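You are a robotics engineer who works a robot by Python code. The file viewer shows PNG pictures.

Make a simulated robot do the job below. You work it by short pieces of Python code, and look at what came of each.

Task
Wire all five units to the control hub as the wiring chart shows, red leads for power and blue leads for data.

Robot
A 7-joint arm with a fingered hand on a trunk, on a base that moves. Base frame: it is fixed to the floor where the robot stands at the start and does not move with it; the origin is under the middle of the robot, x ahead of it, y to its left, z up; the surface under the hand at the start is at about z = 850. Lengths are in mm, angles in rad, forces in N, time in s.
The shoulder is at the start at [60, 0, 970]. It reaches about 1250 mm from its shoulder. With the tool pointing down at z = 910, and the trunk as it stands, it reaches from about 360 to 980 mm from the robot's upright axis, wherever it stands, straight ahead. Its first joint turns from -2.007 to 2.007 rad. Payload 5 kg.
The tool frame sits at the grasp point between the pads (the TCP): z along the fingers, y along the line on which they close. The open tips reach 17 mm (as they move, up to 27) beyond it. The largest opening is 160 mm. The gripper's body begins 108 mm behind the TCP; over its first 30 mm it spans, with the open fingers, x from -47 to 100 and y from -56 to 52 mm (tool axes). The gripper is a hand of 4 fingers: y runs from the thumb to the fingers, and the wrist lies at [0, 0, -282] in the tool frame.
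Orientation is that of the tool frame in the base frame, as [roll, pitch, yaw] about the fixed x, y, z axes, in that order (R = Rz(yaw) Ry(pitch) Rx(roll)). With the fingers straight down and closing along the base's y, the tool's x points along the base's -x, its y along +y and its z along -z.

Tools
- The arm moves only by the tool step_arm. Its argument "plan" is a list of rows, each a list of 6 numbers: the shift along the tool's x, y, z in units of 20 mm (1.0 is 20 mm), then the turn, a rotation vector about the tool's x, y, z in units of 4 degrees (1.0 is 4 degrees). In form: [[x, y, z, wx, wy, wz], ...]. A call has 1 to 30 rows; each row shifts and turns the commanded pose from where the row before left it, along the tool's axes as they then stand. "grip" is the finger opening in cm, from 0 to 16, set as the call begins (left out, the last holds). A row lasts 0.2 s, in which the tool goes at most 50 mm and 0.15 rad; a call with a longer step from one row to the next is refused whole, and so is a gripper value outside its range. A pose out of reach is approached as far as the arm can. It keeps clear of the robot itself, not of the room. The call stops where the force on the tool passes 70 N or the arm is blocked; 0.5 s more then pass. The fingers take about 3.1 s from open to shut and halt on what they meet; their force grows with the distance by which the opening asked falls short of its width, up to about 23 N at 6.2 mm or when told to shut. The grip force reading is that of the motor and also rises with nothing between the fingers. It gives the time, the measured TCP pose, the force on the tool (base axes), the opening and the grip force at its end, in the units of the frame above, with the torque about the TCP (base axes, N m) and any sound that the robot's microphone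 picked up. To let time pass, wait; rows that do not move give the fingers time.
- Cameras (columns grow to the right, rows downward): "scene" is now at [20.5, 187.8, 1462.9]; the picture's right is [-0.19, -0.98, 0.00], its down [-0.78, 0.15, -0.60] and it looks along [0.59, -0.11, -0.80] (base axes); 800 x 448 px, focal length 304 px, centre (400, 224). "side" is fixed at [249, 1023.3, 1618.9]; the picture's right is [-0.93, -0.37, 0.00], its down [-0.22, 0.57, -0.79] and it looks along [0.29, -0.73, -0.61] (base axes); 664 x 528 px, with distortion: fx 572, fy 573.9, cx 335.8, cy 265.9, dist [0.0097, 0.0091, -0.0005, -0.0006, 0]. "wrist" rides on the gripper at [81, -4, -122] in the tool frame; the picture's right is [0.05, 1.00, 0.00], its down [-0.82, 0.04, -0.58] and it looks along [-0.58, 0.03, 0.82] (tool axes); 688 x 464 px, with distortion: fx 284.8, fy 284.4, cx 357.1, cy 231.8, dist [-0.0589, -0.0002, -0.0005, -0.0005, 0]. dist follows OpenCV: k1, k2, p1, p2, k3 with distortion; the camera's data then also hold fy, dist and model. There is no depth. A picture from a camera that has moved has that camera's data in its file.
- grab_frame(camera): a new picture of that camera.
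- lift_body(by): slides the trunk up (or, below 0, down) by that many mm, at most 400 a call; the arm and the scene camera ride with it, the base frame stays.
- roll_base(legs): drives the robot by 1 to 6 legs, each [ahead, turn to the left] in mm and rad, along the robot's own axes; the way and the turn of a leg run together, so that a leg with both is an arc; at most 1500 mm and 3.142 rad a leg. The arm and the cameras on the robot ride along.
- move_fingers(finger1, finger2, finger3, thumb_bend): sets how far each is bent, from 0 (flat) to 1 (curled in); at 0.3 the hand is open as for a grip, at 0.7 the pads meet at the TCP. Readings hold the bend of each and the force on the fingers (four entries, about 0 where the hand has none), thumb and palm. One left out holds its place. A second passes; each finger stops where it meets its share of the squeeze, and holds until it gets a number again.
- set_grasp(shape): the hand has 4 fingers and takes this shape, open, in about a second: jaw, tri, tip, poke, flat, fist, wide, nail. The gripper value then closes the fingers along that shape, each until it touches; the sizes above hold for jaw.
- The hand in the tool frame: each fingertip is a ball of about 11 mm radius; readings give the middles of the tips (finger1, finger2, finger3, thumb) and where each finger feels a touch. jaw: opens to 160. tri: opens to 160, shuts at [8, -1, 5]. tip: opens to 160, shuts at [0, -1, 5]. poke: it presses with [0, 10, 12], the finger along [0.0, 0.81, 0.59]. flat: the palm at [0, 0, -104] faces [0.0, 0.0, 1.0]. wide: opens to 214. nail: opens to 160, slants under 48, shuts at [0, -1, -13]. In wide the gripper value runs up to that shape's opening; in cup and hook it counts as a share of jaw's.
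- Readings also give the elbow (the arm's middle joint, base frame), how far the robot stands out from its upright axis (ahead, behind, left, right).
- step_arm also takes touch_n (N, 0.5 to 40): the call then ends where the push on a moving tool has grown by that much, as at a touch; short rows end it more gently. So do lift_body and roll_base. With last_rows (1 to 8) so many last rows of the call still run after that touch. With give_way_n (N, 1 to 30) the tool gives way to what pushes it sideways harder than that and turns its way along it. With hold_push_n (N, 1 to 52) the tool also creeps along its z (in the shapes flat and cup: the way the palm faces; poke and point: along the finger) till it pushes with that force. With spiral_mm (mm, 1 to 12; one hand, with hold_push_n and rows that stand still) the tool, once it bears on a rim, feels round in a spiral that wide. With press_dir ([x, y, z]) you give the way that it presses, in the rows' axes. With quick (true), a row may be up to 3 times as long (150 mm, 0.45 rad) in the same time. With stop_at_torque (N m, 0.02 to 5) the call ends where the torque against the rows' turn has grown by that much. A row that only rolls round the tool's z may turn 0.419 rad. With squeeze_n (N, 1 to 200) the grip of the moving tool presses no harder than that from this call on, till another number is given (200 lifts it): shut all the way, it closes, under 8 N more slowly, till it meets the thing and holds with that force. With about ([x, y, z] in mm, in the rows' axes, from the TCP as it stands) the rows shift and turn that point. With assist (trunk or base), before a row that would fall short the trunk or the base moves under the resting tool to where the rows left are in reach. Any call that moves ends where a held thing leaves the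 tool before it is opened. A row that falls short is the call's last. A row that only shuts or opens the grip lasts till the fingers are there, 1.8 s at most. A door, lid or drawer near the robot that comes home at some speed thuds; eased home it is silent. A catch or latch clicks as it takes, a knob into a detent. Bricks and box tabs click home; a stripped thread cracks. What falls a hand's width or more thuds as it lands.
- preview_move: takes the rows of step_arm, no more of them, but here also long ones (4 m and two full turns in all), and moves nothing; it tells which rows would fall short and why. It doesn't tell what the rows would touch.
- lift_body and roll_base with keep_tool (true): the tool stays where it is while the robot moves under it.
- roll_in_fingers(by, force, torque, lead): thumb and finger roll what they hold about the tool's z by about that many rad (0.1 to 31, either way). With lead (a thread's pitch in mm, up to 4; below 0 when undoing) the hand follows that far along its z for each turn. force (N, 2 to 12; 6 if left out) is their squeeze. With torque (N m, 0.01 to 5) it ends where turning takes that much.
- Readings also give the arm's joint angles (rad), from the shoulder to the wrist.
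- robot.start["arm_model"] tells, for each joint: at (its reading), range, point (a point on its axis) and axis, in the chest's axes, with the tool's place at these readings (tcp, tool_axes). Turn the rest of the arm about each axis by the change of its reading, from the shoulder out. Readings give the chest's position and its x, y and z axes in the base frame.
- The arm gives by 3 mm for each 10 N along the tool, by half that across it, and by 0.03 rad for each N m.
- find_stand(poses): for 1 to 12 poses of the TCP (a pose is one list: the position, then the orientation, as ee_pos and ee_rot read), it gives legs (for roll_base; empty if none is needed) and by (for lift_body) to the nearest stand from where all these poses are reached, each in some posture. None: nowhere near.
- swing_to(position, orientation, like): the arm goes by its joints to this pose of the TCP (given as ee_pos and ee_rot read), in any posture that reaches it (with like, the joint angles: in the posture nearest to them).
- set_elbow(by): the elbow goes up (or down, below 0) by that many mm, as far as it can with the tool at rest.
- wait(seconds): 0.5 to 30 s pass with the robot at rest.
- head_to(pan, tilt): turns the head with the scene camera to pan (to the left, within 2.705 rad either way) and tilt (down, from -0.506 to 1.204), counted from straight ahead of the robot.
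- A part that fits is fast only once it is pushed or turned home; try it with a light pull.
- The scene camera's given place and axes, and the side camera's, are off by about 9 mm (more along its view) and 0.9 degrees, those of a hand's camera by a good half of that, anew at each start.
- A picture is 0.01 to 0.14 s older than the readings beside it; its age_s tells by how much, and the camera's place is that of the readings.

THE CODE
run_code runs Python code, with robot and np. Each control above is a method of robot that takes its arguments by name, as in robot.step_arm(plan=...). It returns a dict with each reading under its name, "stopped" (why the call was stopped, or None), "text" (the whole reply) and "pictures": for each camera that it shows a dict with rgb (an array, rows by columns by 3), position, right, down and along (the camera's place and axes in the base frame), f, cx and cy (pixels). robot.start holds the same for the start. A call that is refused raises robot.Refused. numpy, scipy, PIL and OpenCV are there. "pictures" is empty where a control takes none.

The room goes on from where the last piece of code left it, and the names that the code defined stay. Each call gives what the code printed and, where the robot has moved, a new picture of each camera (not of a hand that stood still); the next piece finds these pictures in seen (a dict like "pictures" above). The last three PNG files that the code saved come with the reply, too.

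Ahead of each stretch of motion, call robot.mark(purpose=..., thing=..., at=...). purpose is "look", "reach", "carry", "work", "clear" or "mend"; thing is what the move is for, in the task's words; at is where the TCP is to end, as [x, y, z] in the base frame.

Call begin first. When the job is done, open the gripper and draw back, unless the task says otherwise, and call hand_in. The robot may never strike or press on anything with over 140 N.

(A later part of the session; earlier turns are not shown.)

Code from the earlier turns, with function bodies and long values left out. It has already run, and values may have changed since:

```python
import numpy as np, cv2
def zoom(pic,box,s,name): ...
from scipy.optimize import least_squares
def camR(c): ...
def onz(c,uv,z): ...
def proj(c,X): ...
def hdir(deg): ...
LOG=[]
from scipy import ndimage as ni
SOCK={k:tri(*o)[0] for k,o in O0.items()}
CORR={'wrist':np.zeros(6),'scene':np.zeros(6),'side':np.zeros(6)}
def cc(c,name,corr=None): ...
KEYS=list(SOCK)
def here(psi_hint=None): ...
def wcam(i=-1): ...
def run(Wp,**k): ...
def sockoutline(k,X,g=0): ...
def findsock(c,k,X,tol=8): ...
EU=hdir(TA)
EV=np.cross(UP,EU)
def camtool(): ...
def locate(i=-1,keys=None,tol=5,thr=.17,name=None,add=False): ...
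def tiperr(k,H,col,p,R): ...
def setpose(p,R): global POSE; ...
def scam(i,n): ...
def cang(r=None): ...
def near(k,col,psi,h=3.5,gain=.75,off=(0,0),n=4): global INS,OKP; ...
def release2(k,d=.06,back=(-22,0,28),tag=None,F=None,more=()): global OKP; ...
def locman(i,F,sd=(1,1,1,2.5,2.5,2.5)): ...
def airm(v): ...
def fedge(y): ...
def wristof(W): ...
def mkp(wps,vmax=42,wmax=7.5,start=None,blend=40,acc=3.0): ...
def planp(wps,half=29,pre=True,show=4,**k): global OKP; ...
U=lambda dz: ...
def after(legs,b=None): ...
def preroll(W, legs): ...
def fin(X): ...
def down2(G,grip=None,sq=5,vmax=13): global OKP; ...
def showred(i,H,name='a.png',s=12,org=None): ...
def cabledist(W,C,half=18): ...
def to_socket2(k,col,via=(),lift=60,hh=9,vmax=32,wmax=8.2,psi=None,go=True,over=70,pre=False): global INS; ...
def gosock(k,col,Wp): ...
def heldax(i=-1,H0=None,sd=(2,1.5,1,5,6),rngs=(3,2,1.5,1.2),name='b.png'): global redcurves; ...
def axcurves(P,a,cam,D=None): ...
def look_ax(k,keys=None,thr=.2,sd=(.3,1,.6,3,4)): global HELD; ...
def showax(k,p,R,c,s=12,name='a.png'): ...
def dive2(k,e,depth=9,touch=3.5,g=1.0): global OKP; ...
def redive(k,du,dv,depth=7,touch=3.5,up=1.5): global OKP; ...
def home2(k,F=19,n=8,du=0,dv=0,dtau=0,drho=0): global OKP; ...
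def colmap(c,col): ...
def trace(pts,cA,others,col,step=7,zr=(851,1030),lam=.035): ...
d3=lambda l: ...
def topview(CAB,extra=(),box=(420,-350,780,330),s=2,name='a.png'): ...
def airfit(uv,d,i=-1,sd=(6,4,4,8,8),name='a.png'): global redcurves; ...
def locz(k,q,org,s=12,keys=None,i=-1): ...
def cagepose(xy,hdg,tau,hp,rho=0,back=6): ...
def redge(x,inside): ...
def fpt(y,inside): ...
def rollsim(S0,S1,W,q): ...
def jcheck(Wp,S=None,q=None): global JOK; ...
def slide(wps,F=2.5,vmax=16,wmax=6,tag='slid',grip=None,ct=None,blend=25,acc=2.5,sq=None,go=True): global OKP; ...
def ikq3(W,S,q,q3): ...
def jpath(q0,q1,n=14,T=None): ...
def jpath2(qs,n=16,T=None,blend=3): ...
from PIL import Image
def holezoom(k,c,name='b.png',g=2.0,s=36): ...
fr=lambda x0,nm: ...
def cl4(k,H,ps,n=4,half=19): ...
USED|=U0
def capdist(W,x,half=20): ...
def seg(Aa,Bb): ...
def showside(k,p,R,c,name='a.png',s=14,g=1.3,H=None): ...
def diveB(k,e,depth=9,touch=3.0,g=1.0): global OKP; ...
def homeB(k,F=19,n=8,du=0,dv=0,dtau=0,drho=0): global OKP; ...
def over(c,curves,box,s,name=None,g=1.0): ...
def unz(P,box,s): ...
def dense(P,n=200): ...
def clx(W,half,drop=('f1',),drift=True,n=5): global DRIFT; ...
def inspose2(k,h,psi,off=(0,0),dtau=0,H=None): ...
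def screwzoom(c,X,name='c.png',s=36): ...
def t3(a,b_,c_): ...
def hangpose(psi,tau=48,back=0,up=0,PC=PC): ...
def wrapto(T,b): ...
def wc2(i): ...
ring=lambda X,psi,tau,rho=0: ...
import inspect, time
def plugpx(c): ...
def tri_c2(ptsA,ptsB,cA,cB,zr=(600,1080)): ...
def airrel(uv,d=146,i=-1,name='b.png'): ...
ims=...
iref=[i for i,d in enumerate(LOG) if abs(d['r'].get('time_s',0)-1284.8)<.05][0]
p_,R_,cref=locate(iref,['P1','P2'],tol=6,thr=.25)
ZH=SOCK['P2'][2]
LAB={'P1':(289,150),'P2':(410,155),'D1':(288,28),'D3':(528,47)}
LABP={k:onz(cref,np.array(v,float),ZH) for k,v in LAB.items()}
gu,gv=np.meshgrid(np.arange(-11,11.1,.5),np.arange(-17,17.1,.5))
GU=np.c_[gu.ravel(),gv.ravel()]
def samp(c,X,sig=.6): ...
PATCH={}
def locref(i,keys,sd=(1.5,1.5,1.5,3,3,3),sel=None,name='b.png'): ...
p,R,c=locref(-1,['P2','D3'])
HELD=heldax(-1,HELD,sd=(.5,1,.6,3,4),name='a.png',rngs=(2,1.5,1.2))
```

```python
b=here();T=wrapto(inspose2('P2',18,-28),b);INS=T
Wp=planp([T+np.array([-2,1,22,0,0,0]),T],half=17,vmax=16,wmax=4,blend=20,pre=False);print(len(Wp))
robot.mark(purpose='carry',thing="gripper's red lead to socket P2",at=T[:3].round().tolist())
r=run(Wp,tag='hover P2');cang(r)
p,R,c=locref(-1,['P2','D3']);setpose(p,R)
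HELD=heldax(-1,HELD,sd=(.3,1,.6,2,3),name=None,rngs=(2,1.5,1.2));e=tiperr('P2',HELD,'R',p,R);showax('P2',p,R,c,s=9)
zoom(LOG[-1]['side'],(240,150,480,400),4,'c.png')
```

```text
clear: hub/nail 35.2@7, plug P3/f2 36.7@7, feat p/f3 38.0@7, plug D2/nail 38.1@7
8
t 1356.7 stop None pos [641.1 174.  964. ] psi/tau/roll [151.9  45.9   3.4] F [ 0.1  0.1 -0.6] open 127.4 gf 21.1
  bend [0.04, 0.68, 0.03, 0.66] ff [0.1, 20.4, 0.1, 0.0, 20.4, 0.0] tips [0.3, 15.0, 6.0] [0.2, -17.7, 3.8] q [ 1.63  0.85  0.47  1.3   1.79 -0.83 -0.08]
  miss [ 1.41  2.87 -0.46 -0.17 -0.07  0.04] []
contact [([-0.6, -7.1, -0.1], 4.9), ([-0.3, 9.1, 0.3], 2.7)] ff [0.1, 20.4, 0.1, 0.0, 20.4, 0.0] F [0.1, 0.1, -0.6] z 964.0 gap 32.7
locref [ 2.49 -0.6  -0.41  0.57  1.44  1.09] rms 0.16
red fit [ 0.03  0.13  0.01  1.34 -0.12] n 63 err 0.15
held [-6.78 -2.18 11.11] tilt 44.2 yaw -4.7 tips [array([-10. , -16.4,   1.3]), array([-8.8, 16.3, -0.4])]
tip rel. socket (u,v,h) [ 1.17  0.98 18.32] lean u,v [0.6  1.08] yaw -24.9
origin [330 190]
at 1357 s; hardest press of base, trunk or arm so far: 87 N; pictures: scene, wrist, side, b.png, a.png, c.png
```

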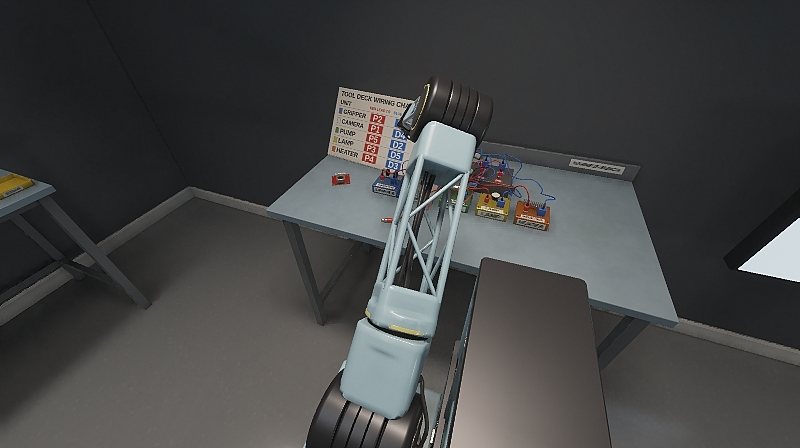

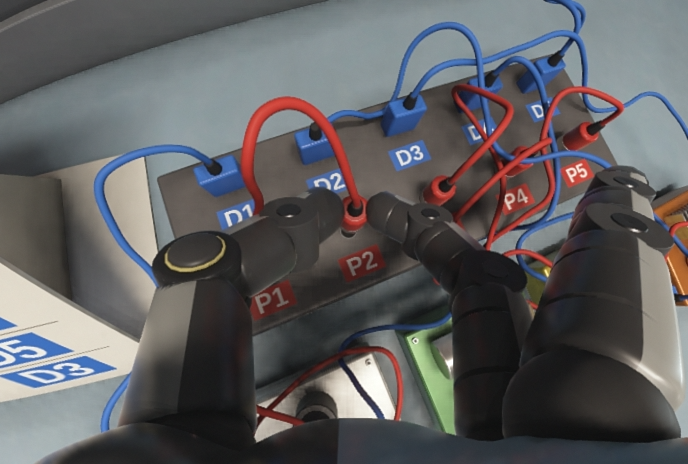

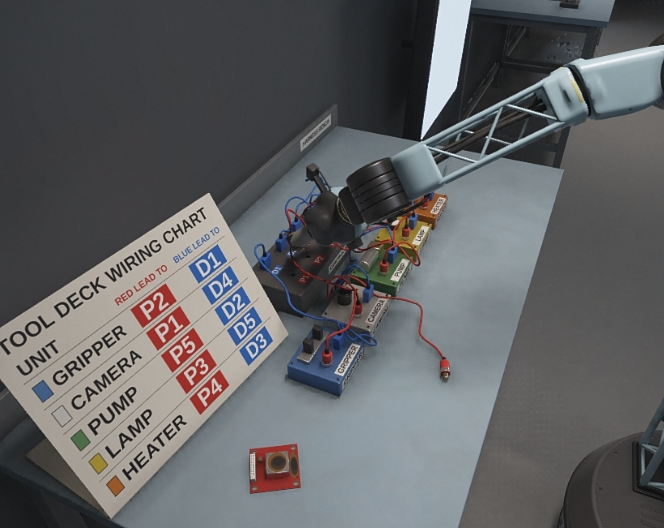

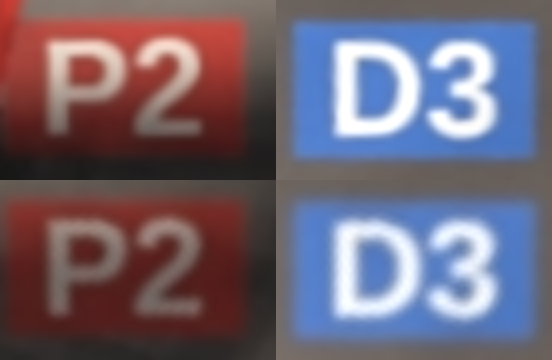

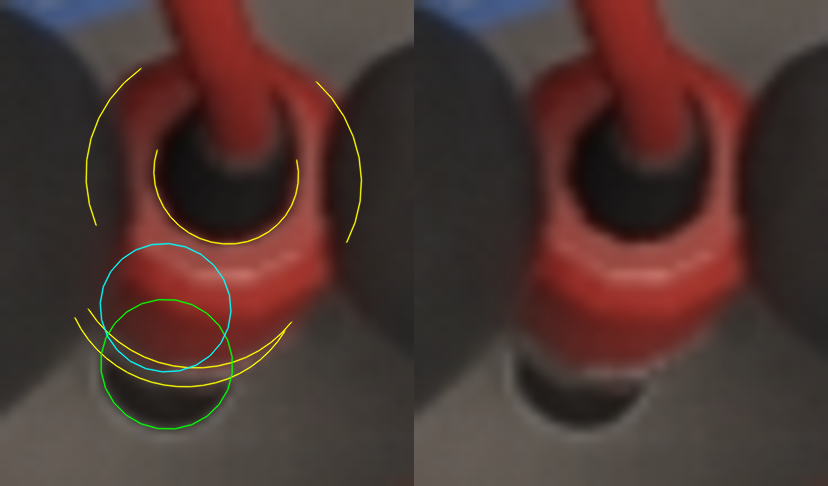

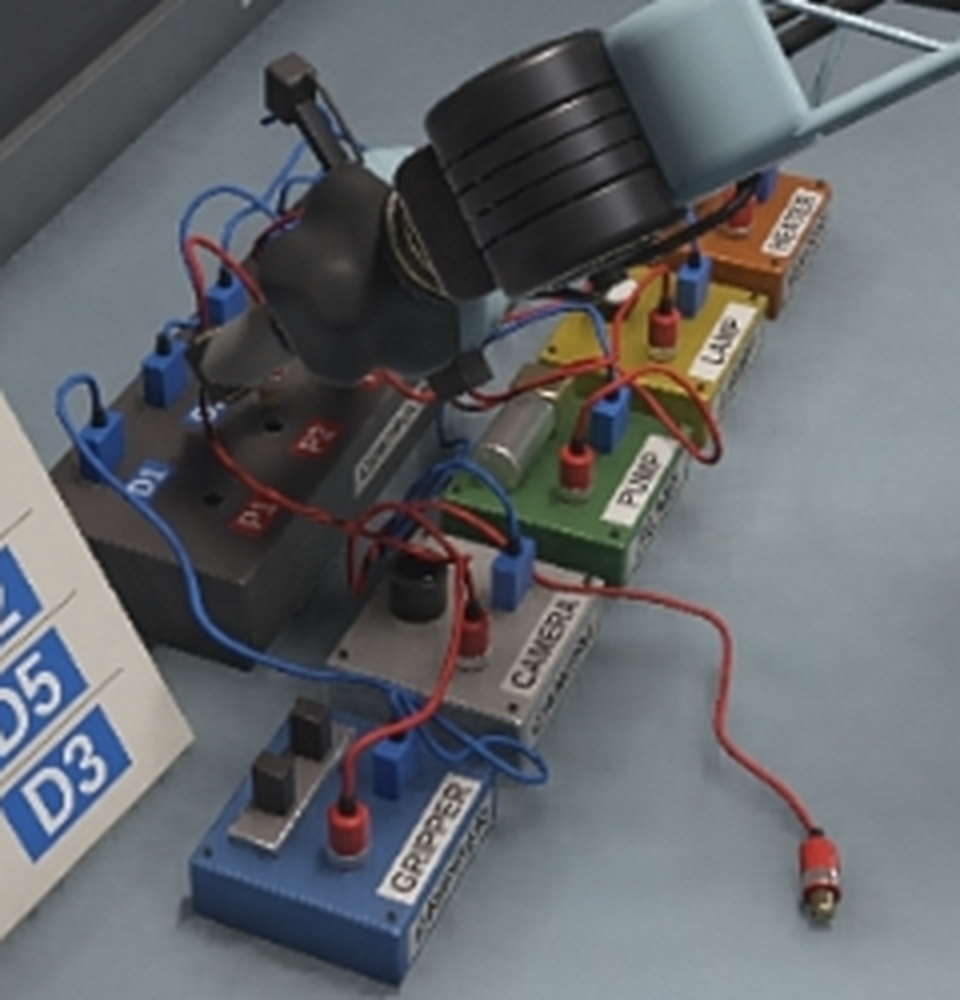

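```python
r=near('P2','R',-28,h=3.4,gain=.85);cang(r)
p,R,c=locref(-1,['P2','D3'],name=None);setpose(p,R)
HELD=heldax(-1,HELD,sd=(.3,1,.6,2,3),name=None,rngs=(2,1.5,1.2));e=tiperr('P2',HELD,'R',p,R);showax('P2',p,R,c,s=9)
S=scam(-1,'side');tip=p+R@(HELD[0]+23.8*HELD[1][:,0]);q=proj(S,SOCK['P2']).astype(int)
over(S,[np.array([SOCK['P2'],SOCK['P1'],tip])],(q[0]-24,q[1]-20,q[0]+16,q[1]+24),20,'b.png',g=1.8)
```

```text
correction [ -0.7  -0.2 -14.8   0.2  -0.1   1.2] [(np.float64(6.9), 'hub', 'nail'), (np.float64(15.7), 'feat p', 'f3'), (np.float64(26.0), 'plug P3', 'f2')]
t 1357.8 stop None pos [640.6 172.8 950.8] psi/tau/roll [151.8  45.8   4.2] F [ 0.3 -0.8 -0.3] open 127.4 gf 20.3
  bend [0.04, 0.68, 0.03, 0.66] ff [0.0, 20.4, 0.0, 0.0, 20.4, 0.0] tips [0.3, 15.0, 6.0] [0.2, -17.7, 3.8] q [ 1.62  0.86  0.46  1.31  1.78 -0.83 -0.07]
  miss [ 1.11  2.58  0.92 -0.15 -0.12 -0.39] []
contact [([-0.5, -6.9, 0.0], 4.1), ([0.0, 8.3, -0.6], 4.1)] ff [0.0, 20.4, 0.0, 0.0, 20.4, 0.0] F [0.3, -0.8, -0.3] z 950.8 gap 32.7
locref [ 3.25 -0.1   0.54 -1.28  0.33  1.7 ] rms 0.13
red fit [ 0.02  0.03 -0.02  0.45  0.28] n 64 err 0.16
held [-6.82 -2.27 11.06] tilt 43.9 yaw -5.1 tips [array([-10.1, -16.4,   1.3]), array([-8.7, 16.3, -0.4])]
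tip rel. socket (u,v,h) [-0.37  0.13  4.13] lean u,v [-0.06  0.94] yaw -25.0
origin [330 190]
at 1358 s; hardest press of base, trunk or arm so far: 87 N; pictures: scene, wrist, side, a.png, b.png
```

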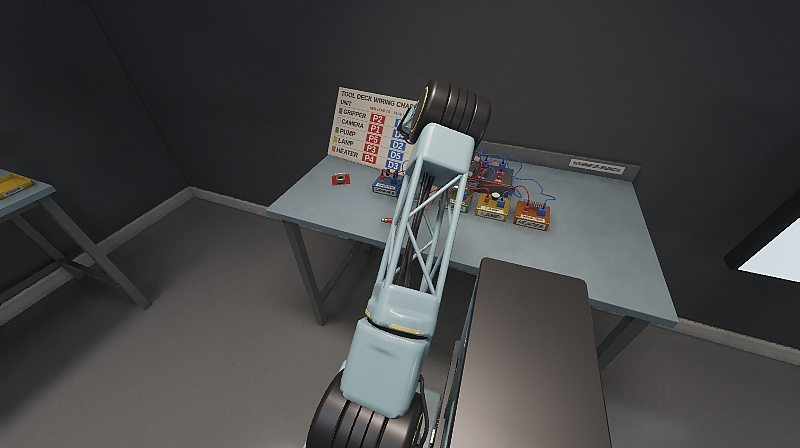

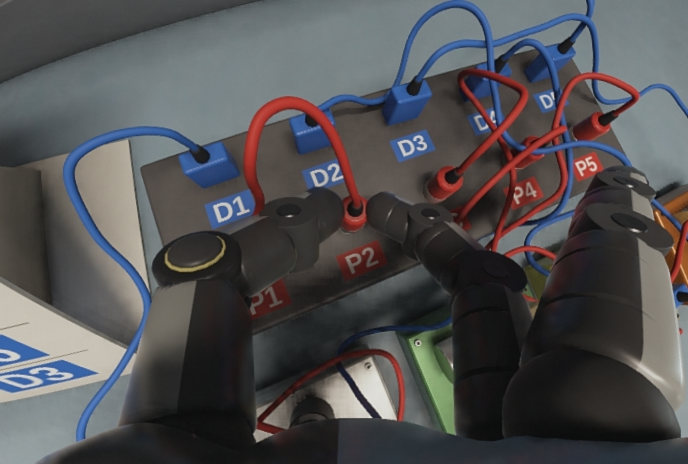

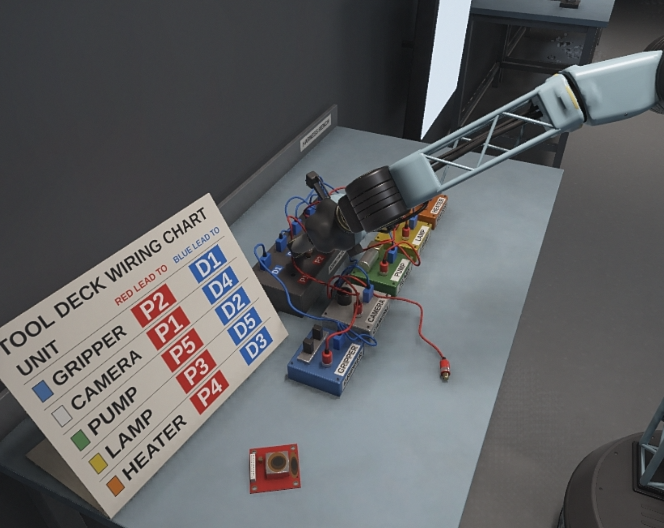

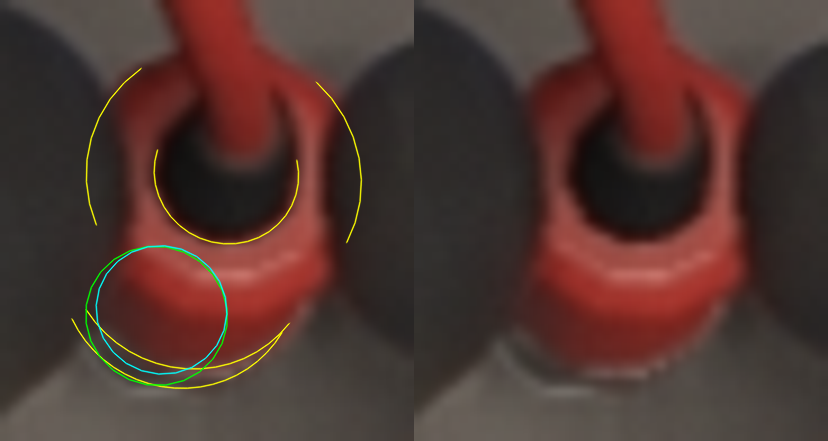

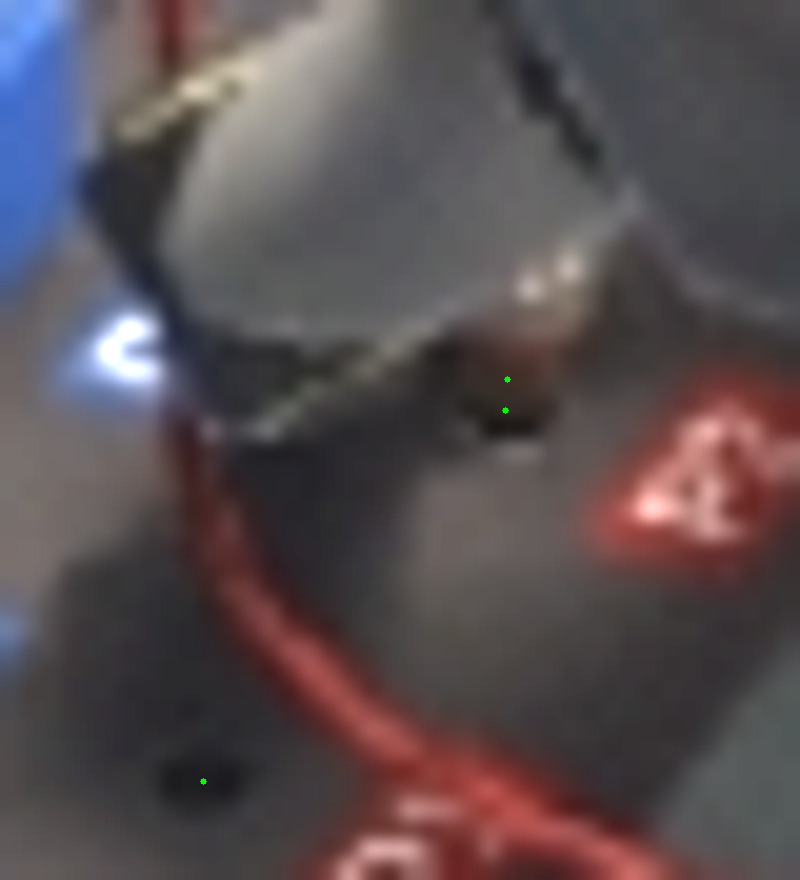

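```python
robot.mark(purpose='work',thing="gripper's red lead into socket P2",at=(here()[:3]-[0,0,15]).round().tolist())
r=diveB('P2',e,depth=8,touch=3.5,g=.8)
p,R,c=locref(-1,['P2','D3'],name=None);setpose(p,R)
HELD=heldax(-1,HELD,sd=(.3,1,.6,2,3),name=None,rngs=(2,1.5,1.2));e=tiperr('P2',HELD,'R',p,R);showax('P2',p,R,c,s=9)
S=scam(-1,'side');tip=p+R@(HELD[0]+23.8*HELD[1][:,0]);q=proj(S,SOCK['P2']).astype(int)
over(S,[np.array([SOCK['P2'],SOCK['P1'],tip])],(q[0]-24,q[1]-20,q[0]+16,q[1]+24),20,'b.png',g=1.8)
```

```text
t 1359.9 stop stopped in row 8: the force on the tool changed by as much as was asked; the commanded pose now lies on the row's line, as far along as the tool got pos [641.  172.4 946.7] psi/tau/roll [151.8  45.6   4.3] F [-0.2  1.6 -0.4] open 126.9 gf 19.9
  bend [0.04, 0.68, 0.03, 0.66] ff [0.0, 20.2, 0.1, 0.0, 21.1, 0.0] tips [0.3, 15.0, 6.0] [0.2, -17.7, 3.8] q [ 1.62  0.87  0.46  1.31  1.78 -0.83 -0.06]
  miss [ 0.57  2.27  6.17  0.12 -0.   -0.03] []
contact [([-0.4, -7.0, 0.5], 5.2), ([-0.5, 9.1, -0.5], 4.4)] ff [0.0, 20.2, 0.1, 0.0, 21.1, 0.0] F [-0.2, 1.6, -0.4] z 946.7 gap 32.7
moved [ 0.4 -0.4 -4.1] -> h 0.0
locref [ 2.09 -0.73 -0.18 -0.32  0.18  1.98] rms 0.12
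red fit [ 0.03  0.19 -0.2   0.88  1.72] n 62 err 0.16
held [-7.11 -2.59 10.7 ] tilt 42.1 yaw -6.0 tips [array([-10.4, -16.6,   1.5]), array([-8.4, 16.1, -0.2])]
tip rel. socket (u,v,h) [-0.61  1.3  -0.44] lean u,v [-1.24  2.5 ] yaw -25.2
origin [329 190]
at 1360 s; hardest press of base, trunk or arm so far: 87 N; pictures: scene, wrist, side, a.png, b.png
```

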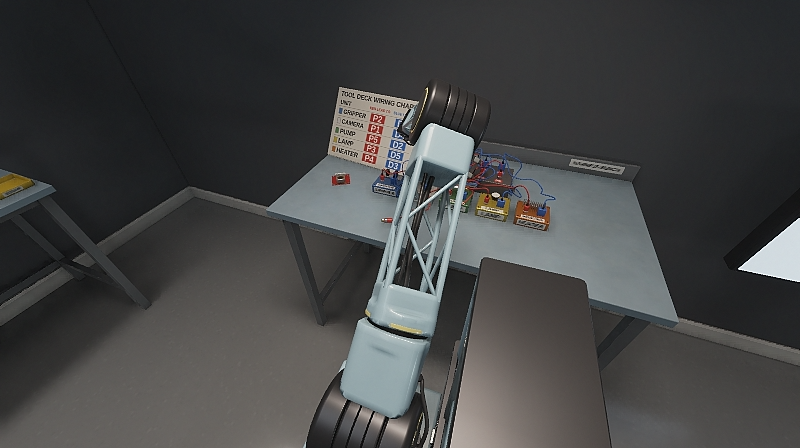

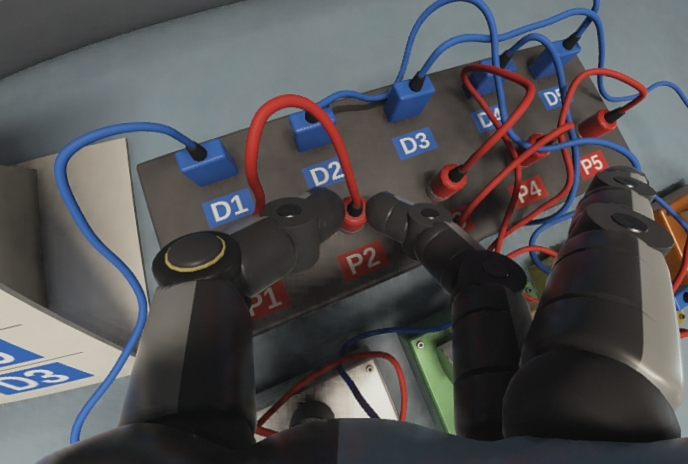

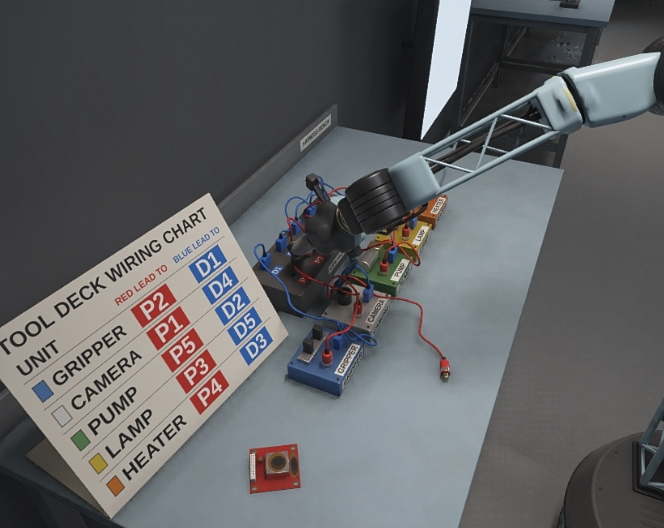

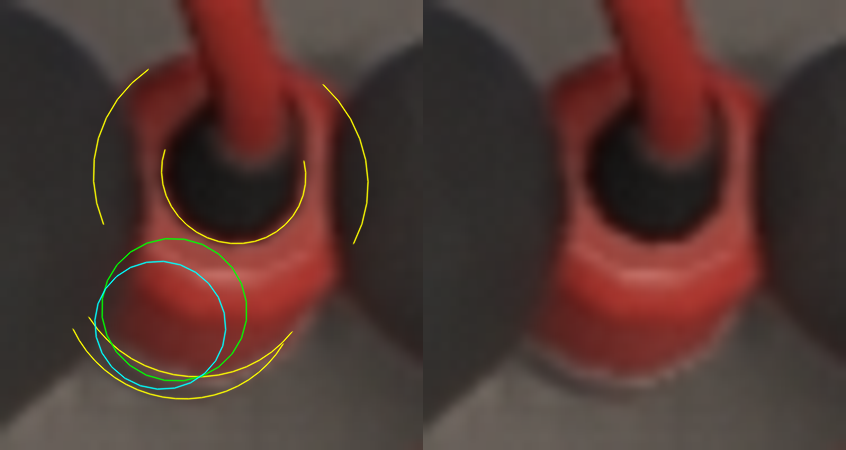

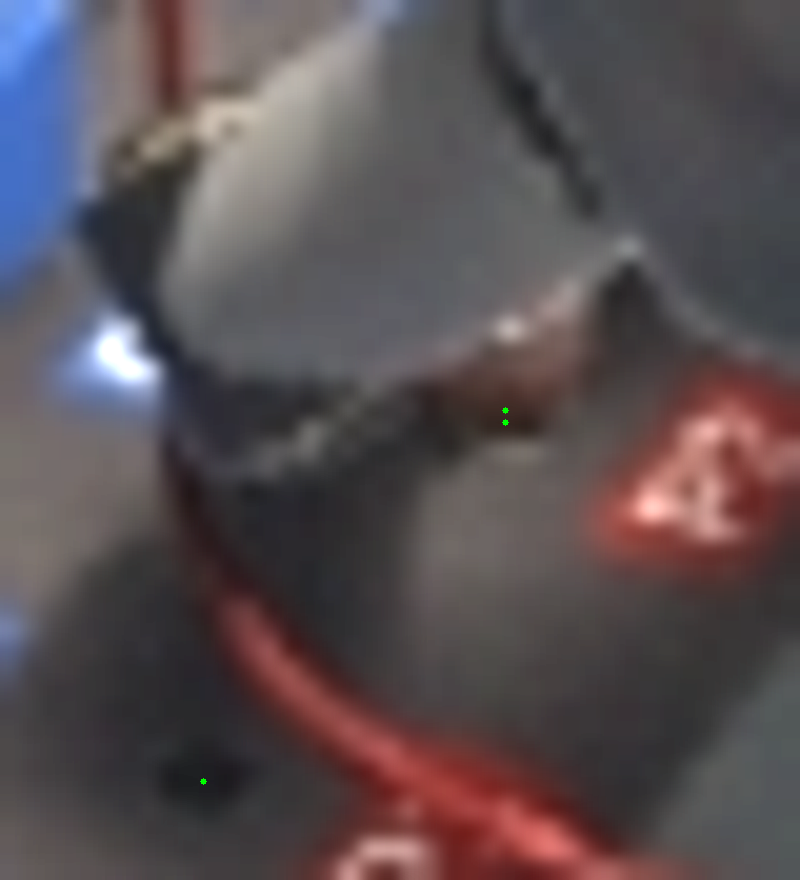

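```python
def chk(k,keys,name='a.png'):
    global HELD
    p,R,c=locref(-1,keys,name=None);setpose(p,R)
    HELD=heldax(-1,HELD,sd=(.3,1,.6,2,3),name=None,rngs=(2,1.5,1.2));e=tiperr(k,HELD,'R',p,R);showax(k,p,R,c,s=9,name=name)
    S=scam(-1,'side') if 'side' in LOG[-1] else cc(robot.grab_frame(camera='side')['pictures']['side'],'side');tip=p+R@(HELD[0]+23.8*HELD[1][:,0]);q=proj(S,SOCK[k]).astype(int)
    over(S,[np.array([SOCK[k],tip])],(q[0]-24,q[1]-20,q[0]+16,q[1]+14),20,'b.png',g=1.8);return e
r=homeB('P2',F=9,n=7,du=-.2,dv=.7);print(r['joint angles'])
e=chk('P2',['P2','D3'])
```

```text
None [0.3, 1.7, 7.1] sank 2.3 []
contact [([0.1, -7.1, 0.5], 4.1), ([-0.7, 8.8, 0.5], 5.6)] ff [0.0, 21.3, 0.0, 0.1, 22.4, 0.1] F [0.3, 1.7, 7.1] z 944.4 gap 32.3
[1.614, 0.869, 0.45, 1.312, 1.768, -0.826, -0.047]
locref [ 3.25 -0.71 -1.11 -0.63  0.64  0.41] rms 0.11
red fit [ 0.02 -0.15  0.03  0.42 -0.45] n 62 err 0.16
held [-7.06 -2.5  10.79] tilt 42.6 yaw -6.4 tips [array([-10.6, -16.4,   1.5]), array([-8.9, 15.9, -1.1])]
tip rel. socket (u,v,h) [-0.63  1.35 -3.49] lean u,v [-0.39  2.64] yaw -25.1
origin [329 190]
at 1362 s; hardest press of base, trunk or arm so far: 87 N; pictures: scene, wrist, side, a.png, b.png
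```

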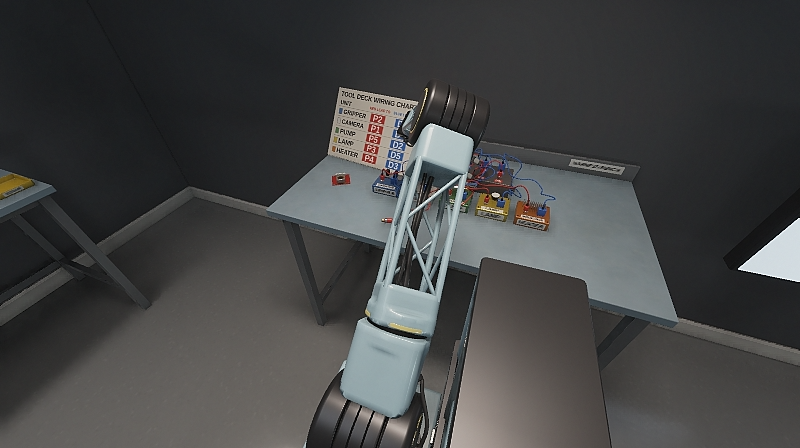

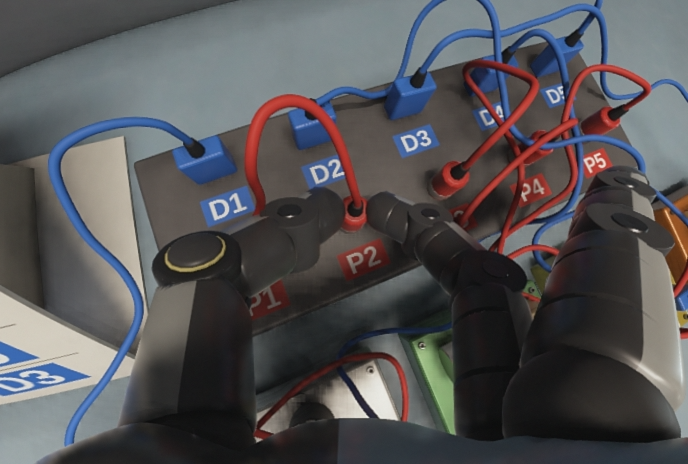

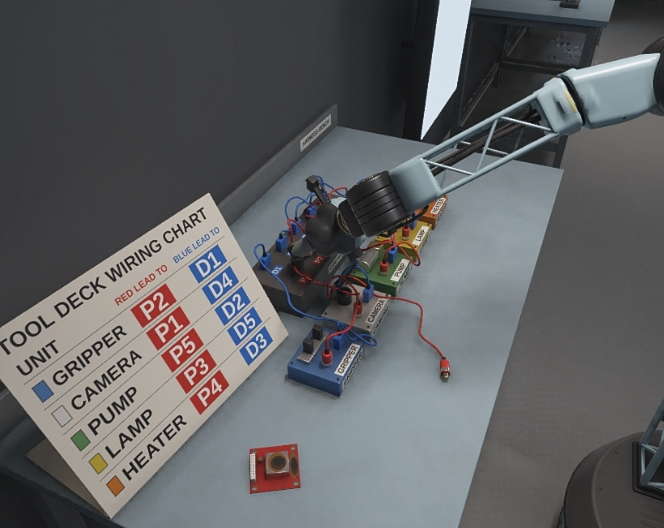

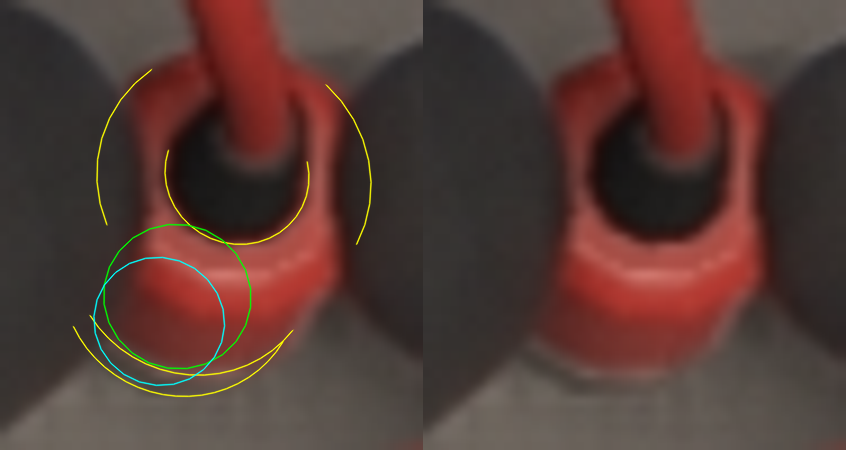

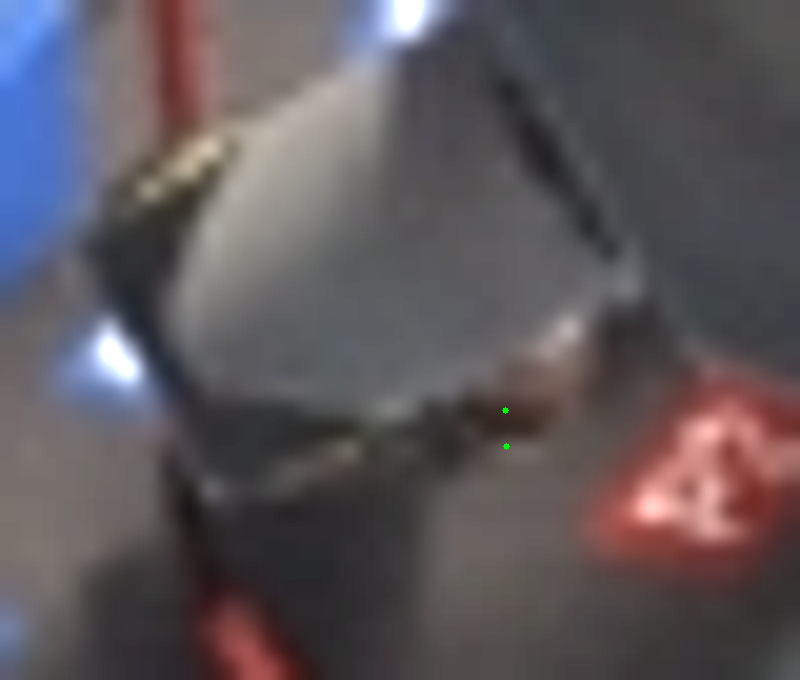

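```python
r=homeB('P2',F=15,n=8,du=0,dv=1.0);print(r['joint angles'])
e=chk('P2',['P2','D3'])
```

```text
None [0.3, 0.8, 13.7] sank 6.7 []
contact [([-0.1, -7.3, -1.3], 10.1), ([-0.4, 8.6, 0.2], 3.0)] ff [0.0, 22.4, 0.1, 0.1, 23.9, 0.0] F [0.3, 0.8, 13.7] z 937.7 gap 32.3
[1.609, 0.874, 0.445, 1.312, 1.761, -0.824, -0.04]
locref [ 3.04  0.27 -0.27 -0.8  -0.19  0.67] rms 0.12
red fit [ 0.02 -0.12  0.04 -0.59 -0.37] n 64 err 0.17
held [-7.04 -2.3  10.91] tilt 43.0 yaw -5.8 tips [array([-10.4, -16.3,   1.4]), array([-9.1, 16. , -1.1])]
tip rel. socket (u,v,h) [-0.75  1.27 -8.62] lean u,v [-0.38  1.78] yaw -25.0
origin [330 190]
at 1363 s; hardest press of base, trunk or arm so far: 87 N; pictures: scene, wrist, side, a.png, b.png
```

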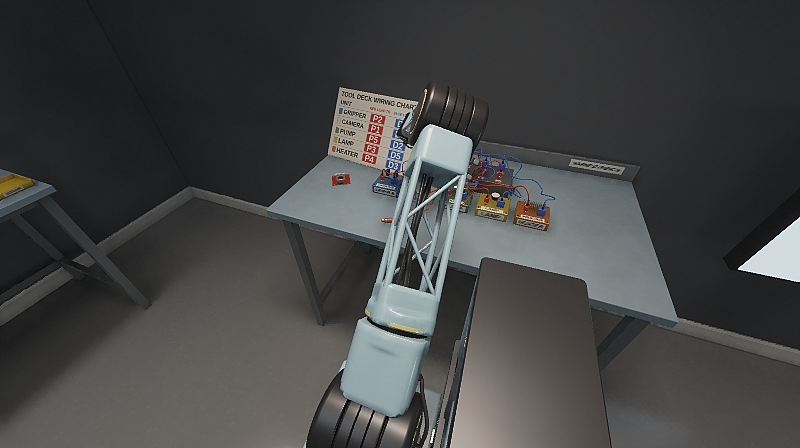

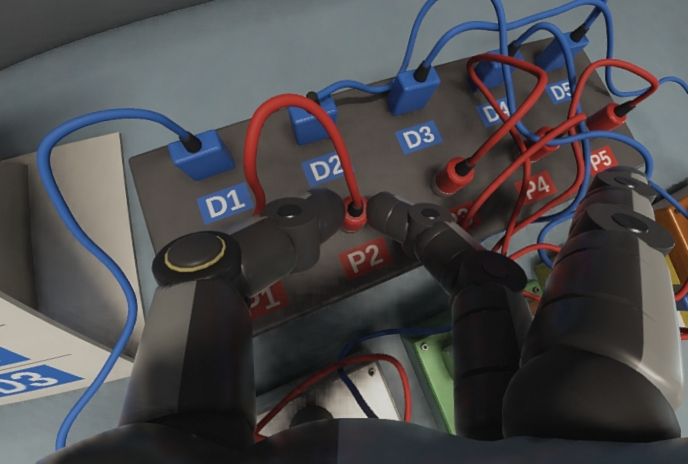

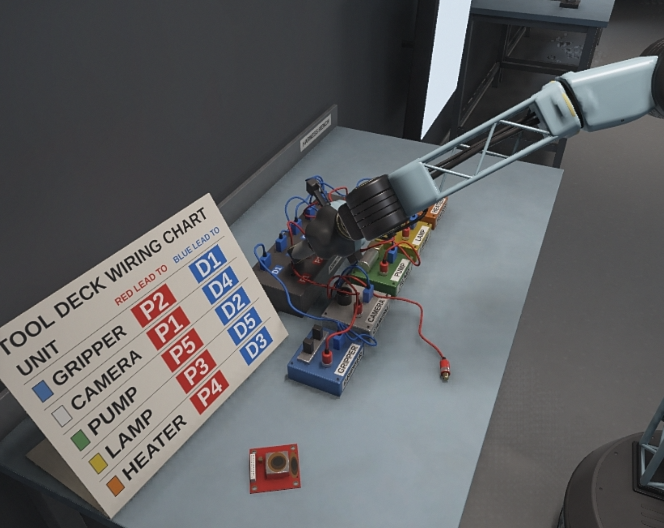

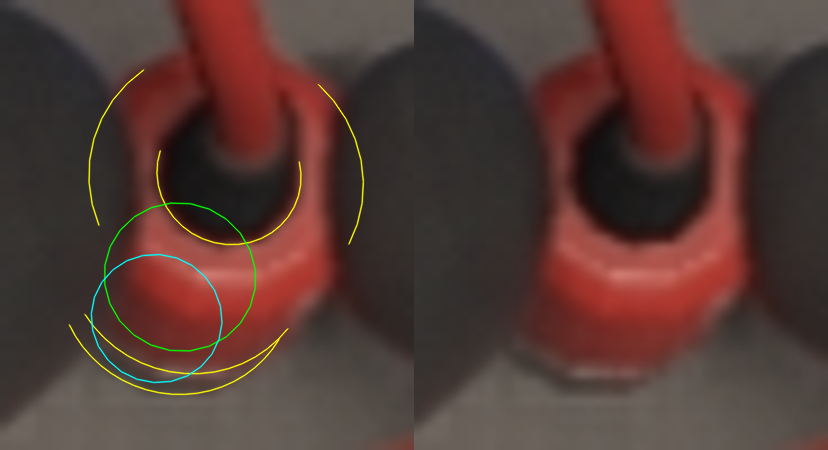

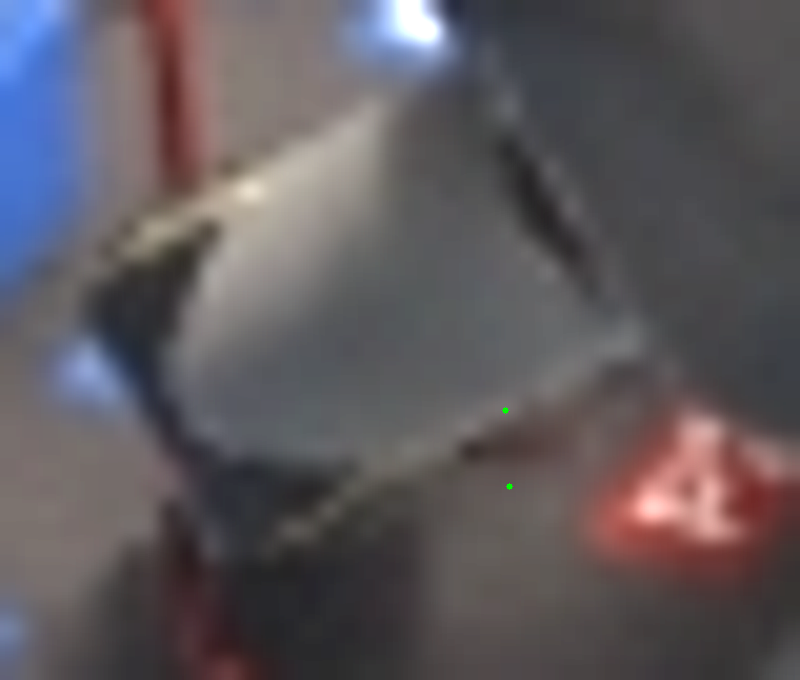

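```python
r=homeB('P2',F=21,n=6,du=0,dv=0.2);print(r['joint angles'])
e=chk('P2',['P2','D3'])
for i in (302,303,304):
    r_=LOG[i]['r'];print(i,LOG[i]['tag'],r_['ee_pos'],r_['force'])
```

```text
None [1.0, 0.5, 20.6] sank 0.5 []
contact [([0.1, -7.2, -1.3], 10.3), ([-0.4, 8.5, 0.5], 4.3)] ff [0.0, 24.1, 0.0, 0.0, 25.4, 0.1] F [1.0, 0.5, 20.6] z 937.2 gap 32.3
[1.607, 0.876, 0.443, 1.312, 1.756, -0.822, -0.033]
locref [ 2.91 -0.18 -0.74 -0.55  0.79  0.1 ] rms 0.12
red fit [ 0.02 -0.15  0.03 -0.39  0.31] n 61 err 0.12
held [-7.08 -2.09 10.92] tilt 42.7 yaw -5.4 tips [array([-10.3, -16.2,   1.4]), array([-9.2, 16.2, -1.2])]
tip rel. socket (u,v,h) [-0.78  1.08 -9.2 ] lean u,v [-0.63  1.49] yaw -25.1
origin [330 190]
302 in P5 [627.4, -22.6, 946.2] [-1.4, -1.9, -0.9]
303 home P5 [628.9, -22.7, 938.3] [0.7, -2.5, 17.8]
304 home P5 [627.8, -23.2, 938.0] [1.6, 0.1, 21.4]
at 1365 s; hardest press of base, trunk or arm so far: 87 N; pictures: scene, wrist, side, a.png, b.png
```

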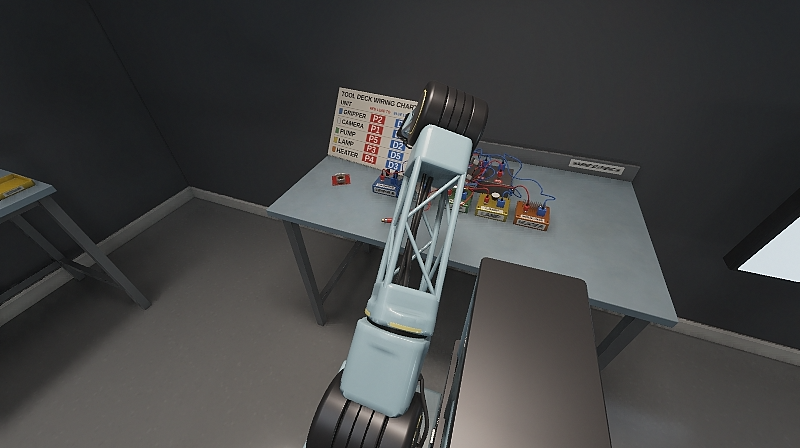

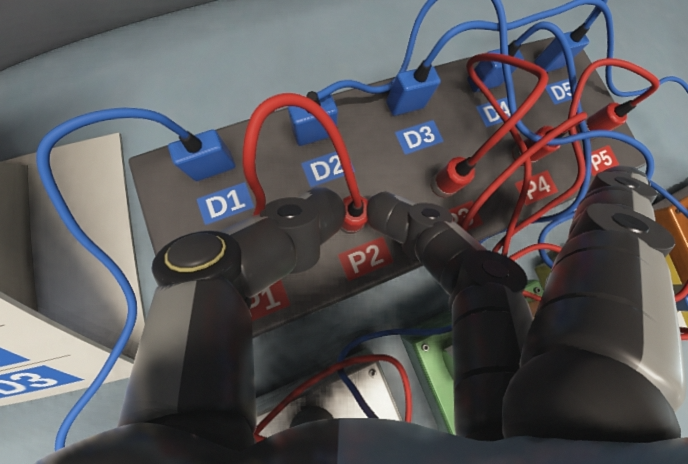

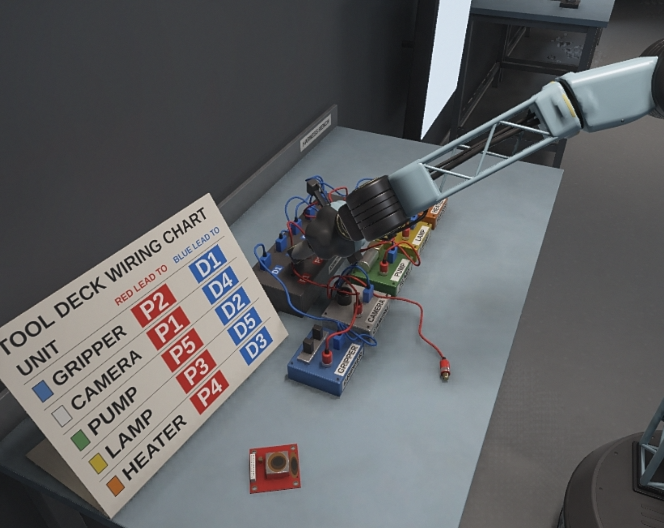

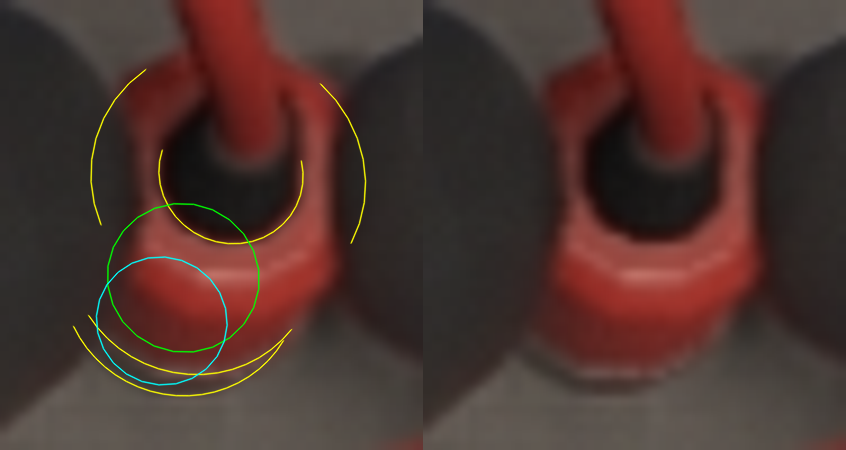

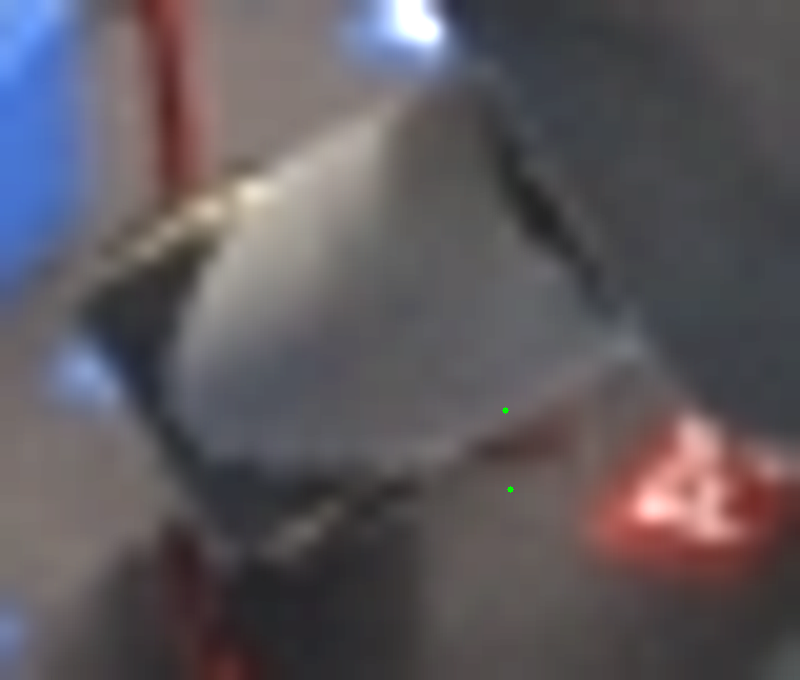

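```python
bk=hdir(152)*42
r=release2('P2',d=.045,back=(bk@EU,bk@EV,40),tag='clear P2')
zoom(LOG[-1]['wrist'],(220,40,500,280),4,'a.png')
zoom(LOG[-1]['side'],(240,150,480,400),4,'c.png')
```

```text
unloaded [0.5, 1.4, 7.9]
open [0.8, 24.9, 5.3] [0.0, -30.6, 4.4] [0.0, 0.0, 0.0, 0.0, 0.0, 0.0] [0.3, 0.7, 0.0]
t 1368.2 stop None pos [603.4 195.  973.7] psi/tau/roll [151.6  45.7   4.6] F [0.7 0.4 1.1] open 146.5 gf 0.0
  bend [0.0, 0.63, 0.0, 0.61] ff [0.0, 0.0, 0.1, 0.1, 0.0, 0.0] tips [0.8, 24.9, 5.3] [0.0, -30.6, 4.4] q [ 1.6   0.78  0.46  1.41  1.79 -0.85 -0.02]
  miss [ 0.78  0.73 -0.63  0.03  0.14 -0.05] []
at 1368 s; hardest press of base, trunk or arm so far: 87 N; pictures: scene, wrist, side, a.png, c.png
```

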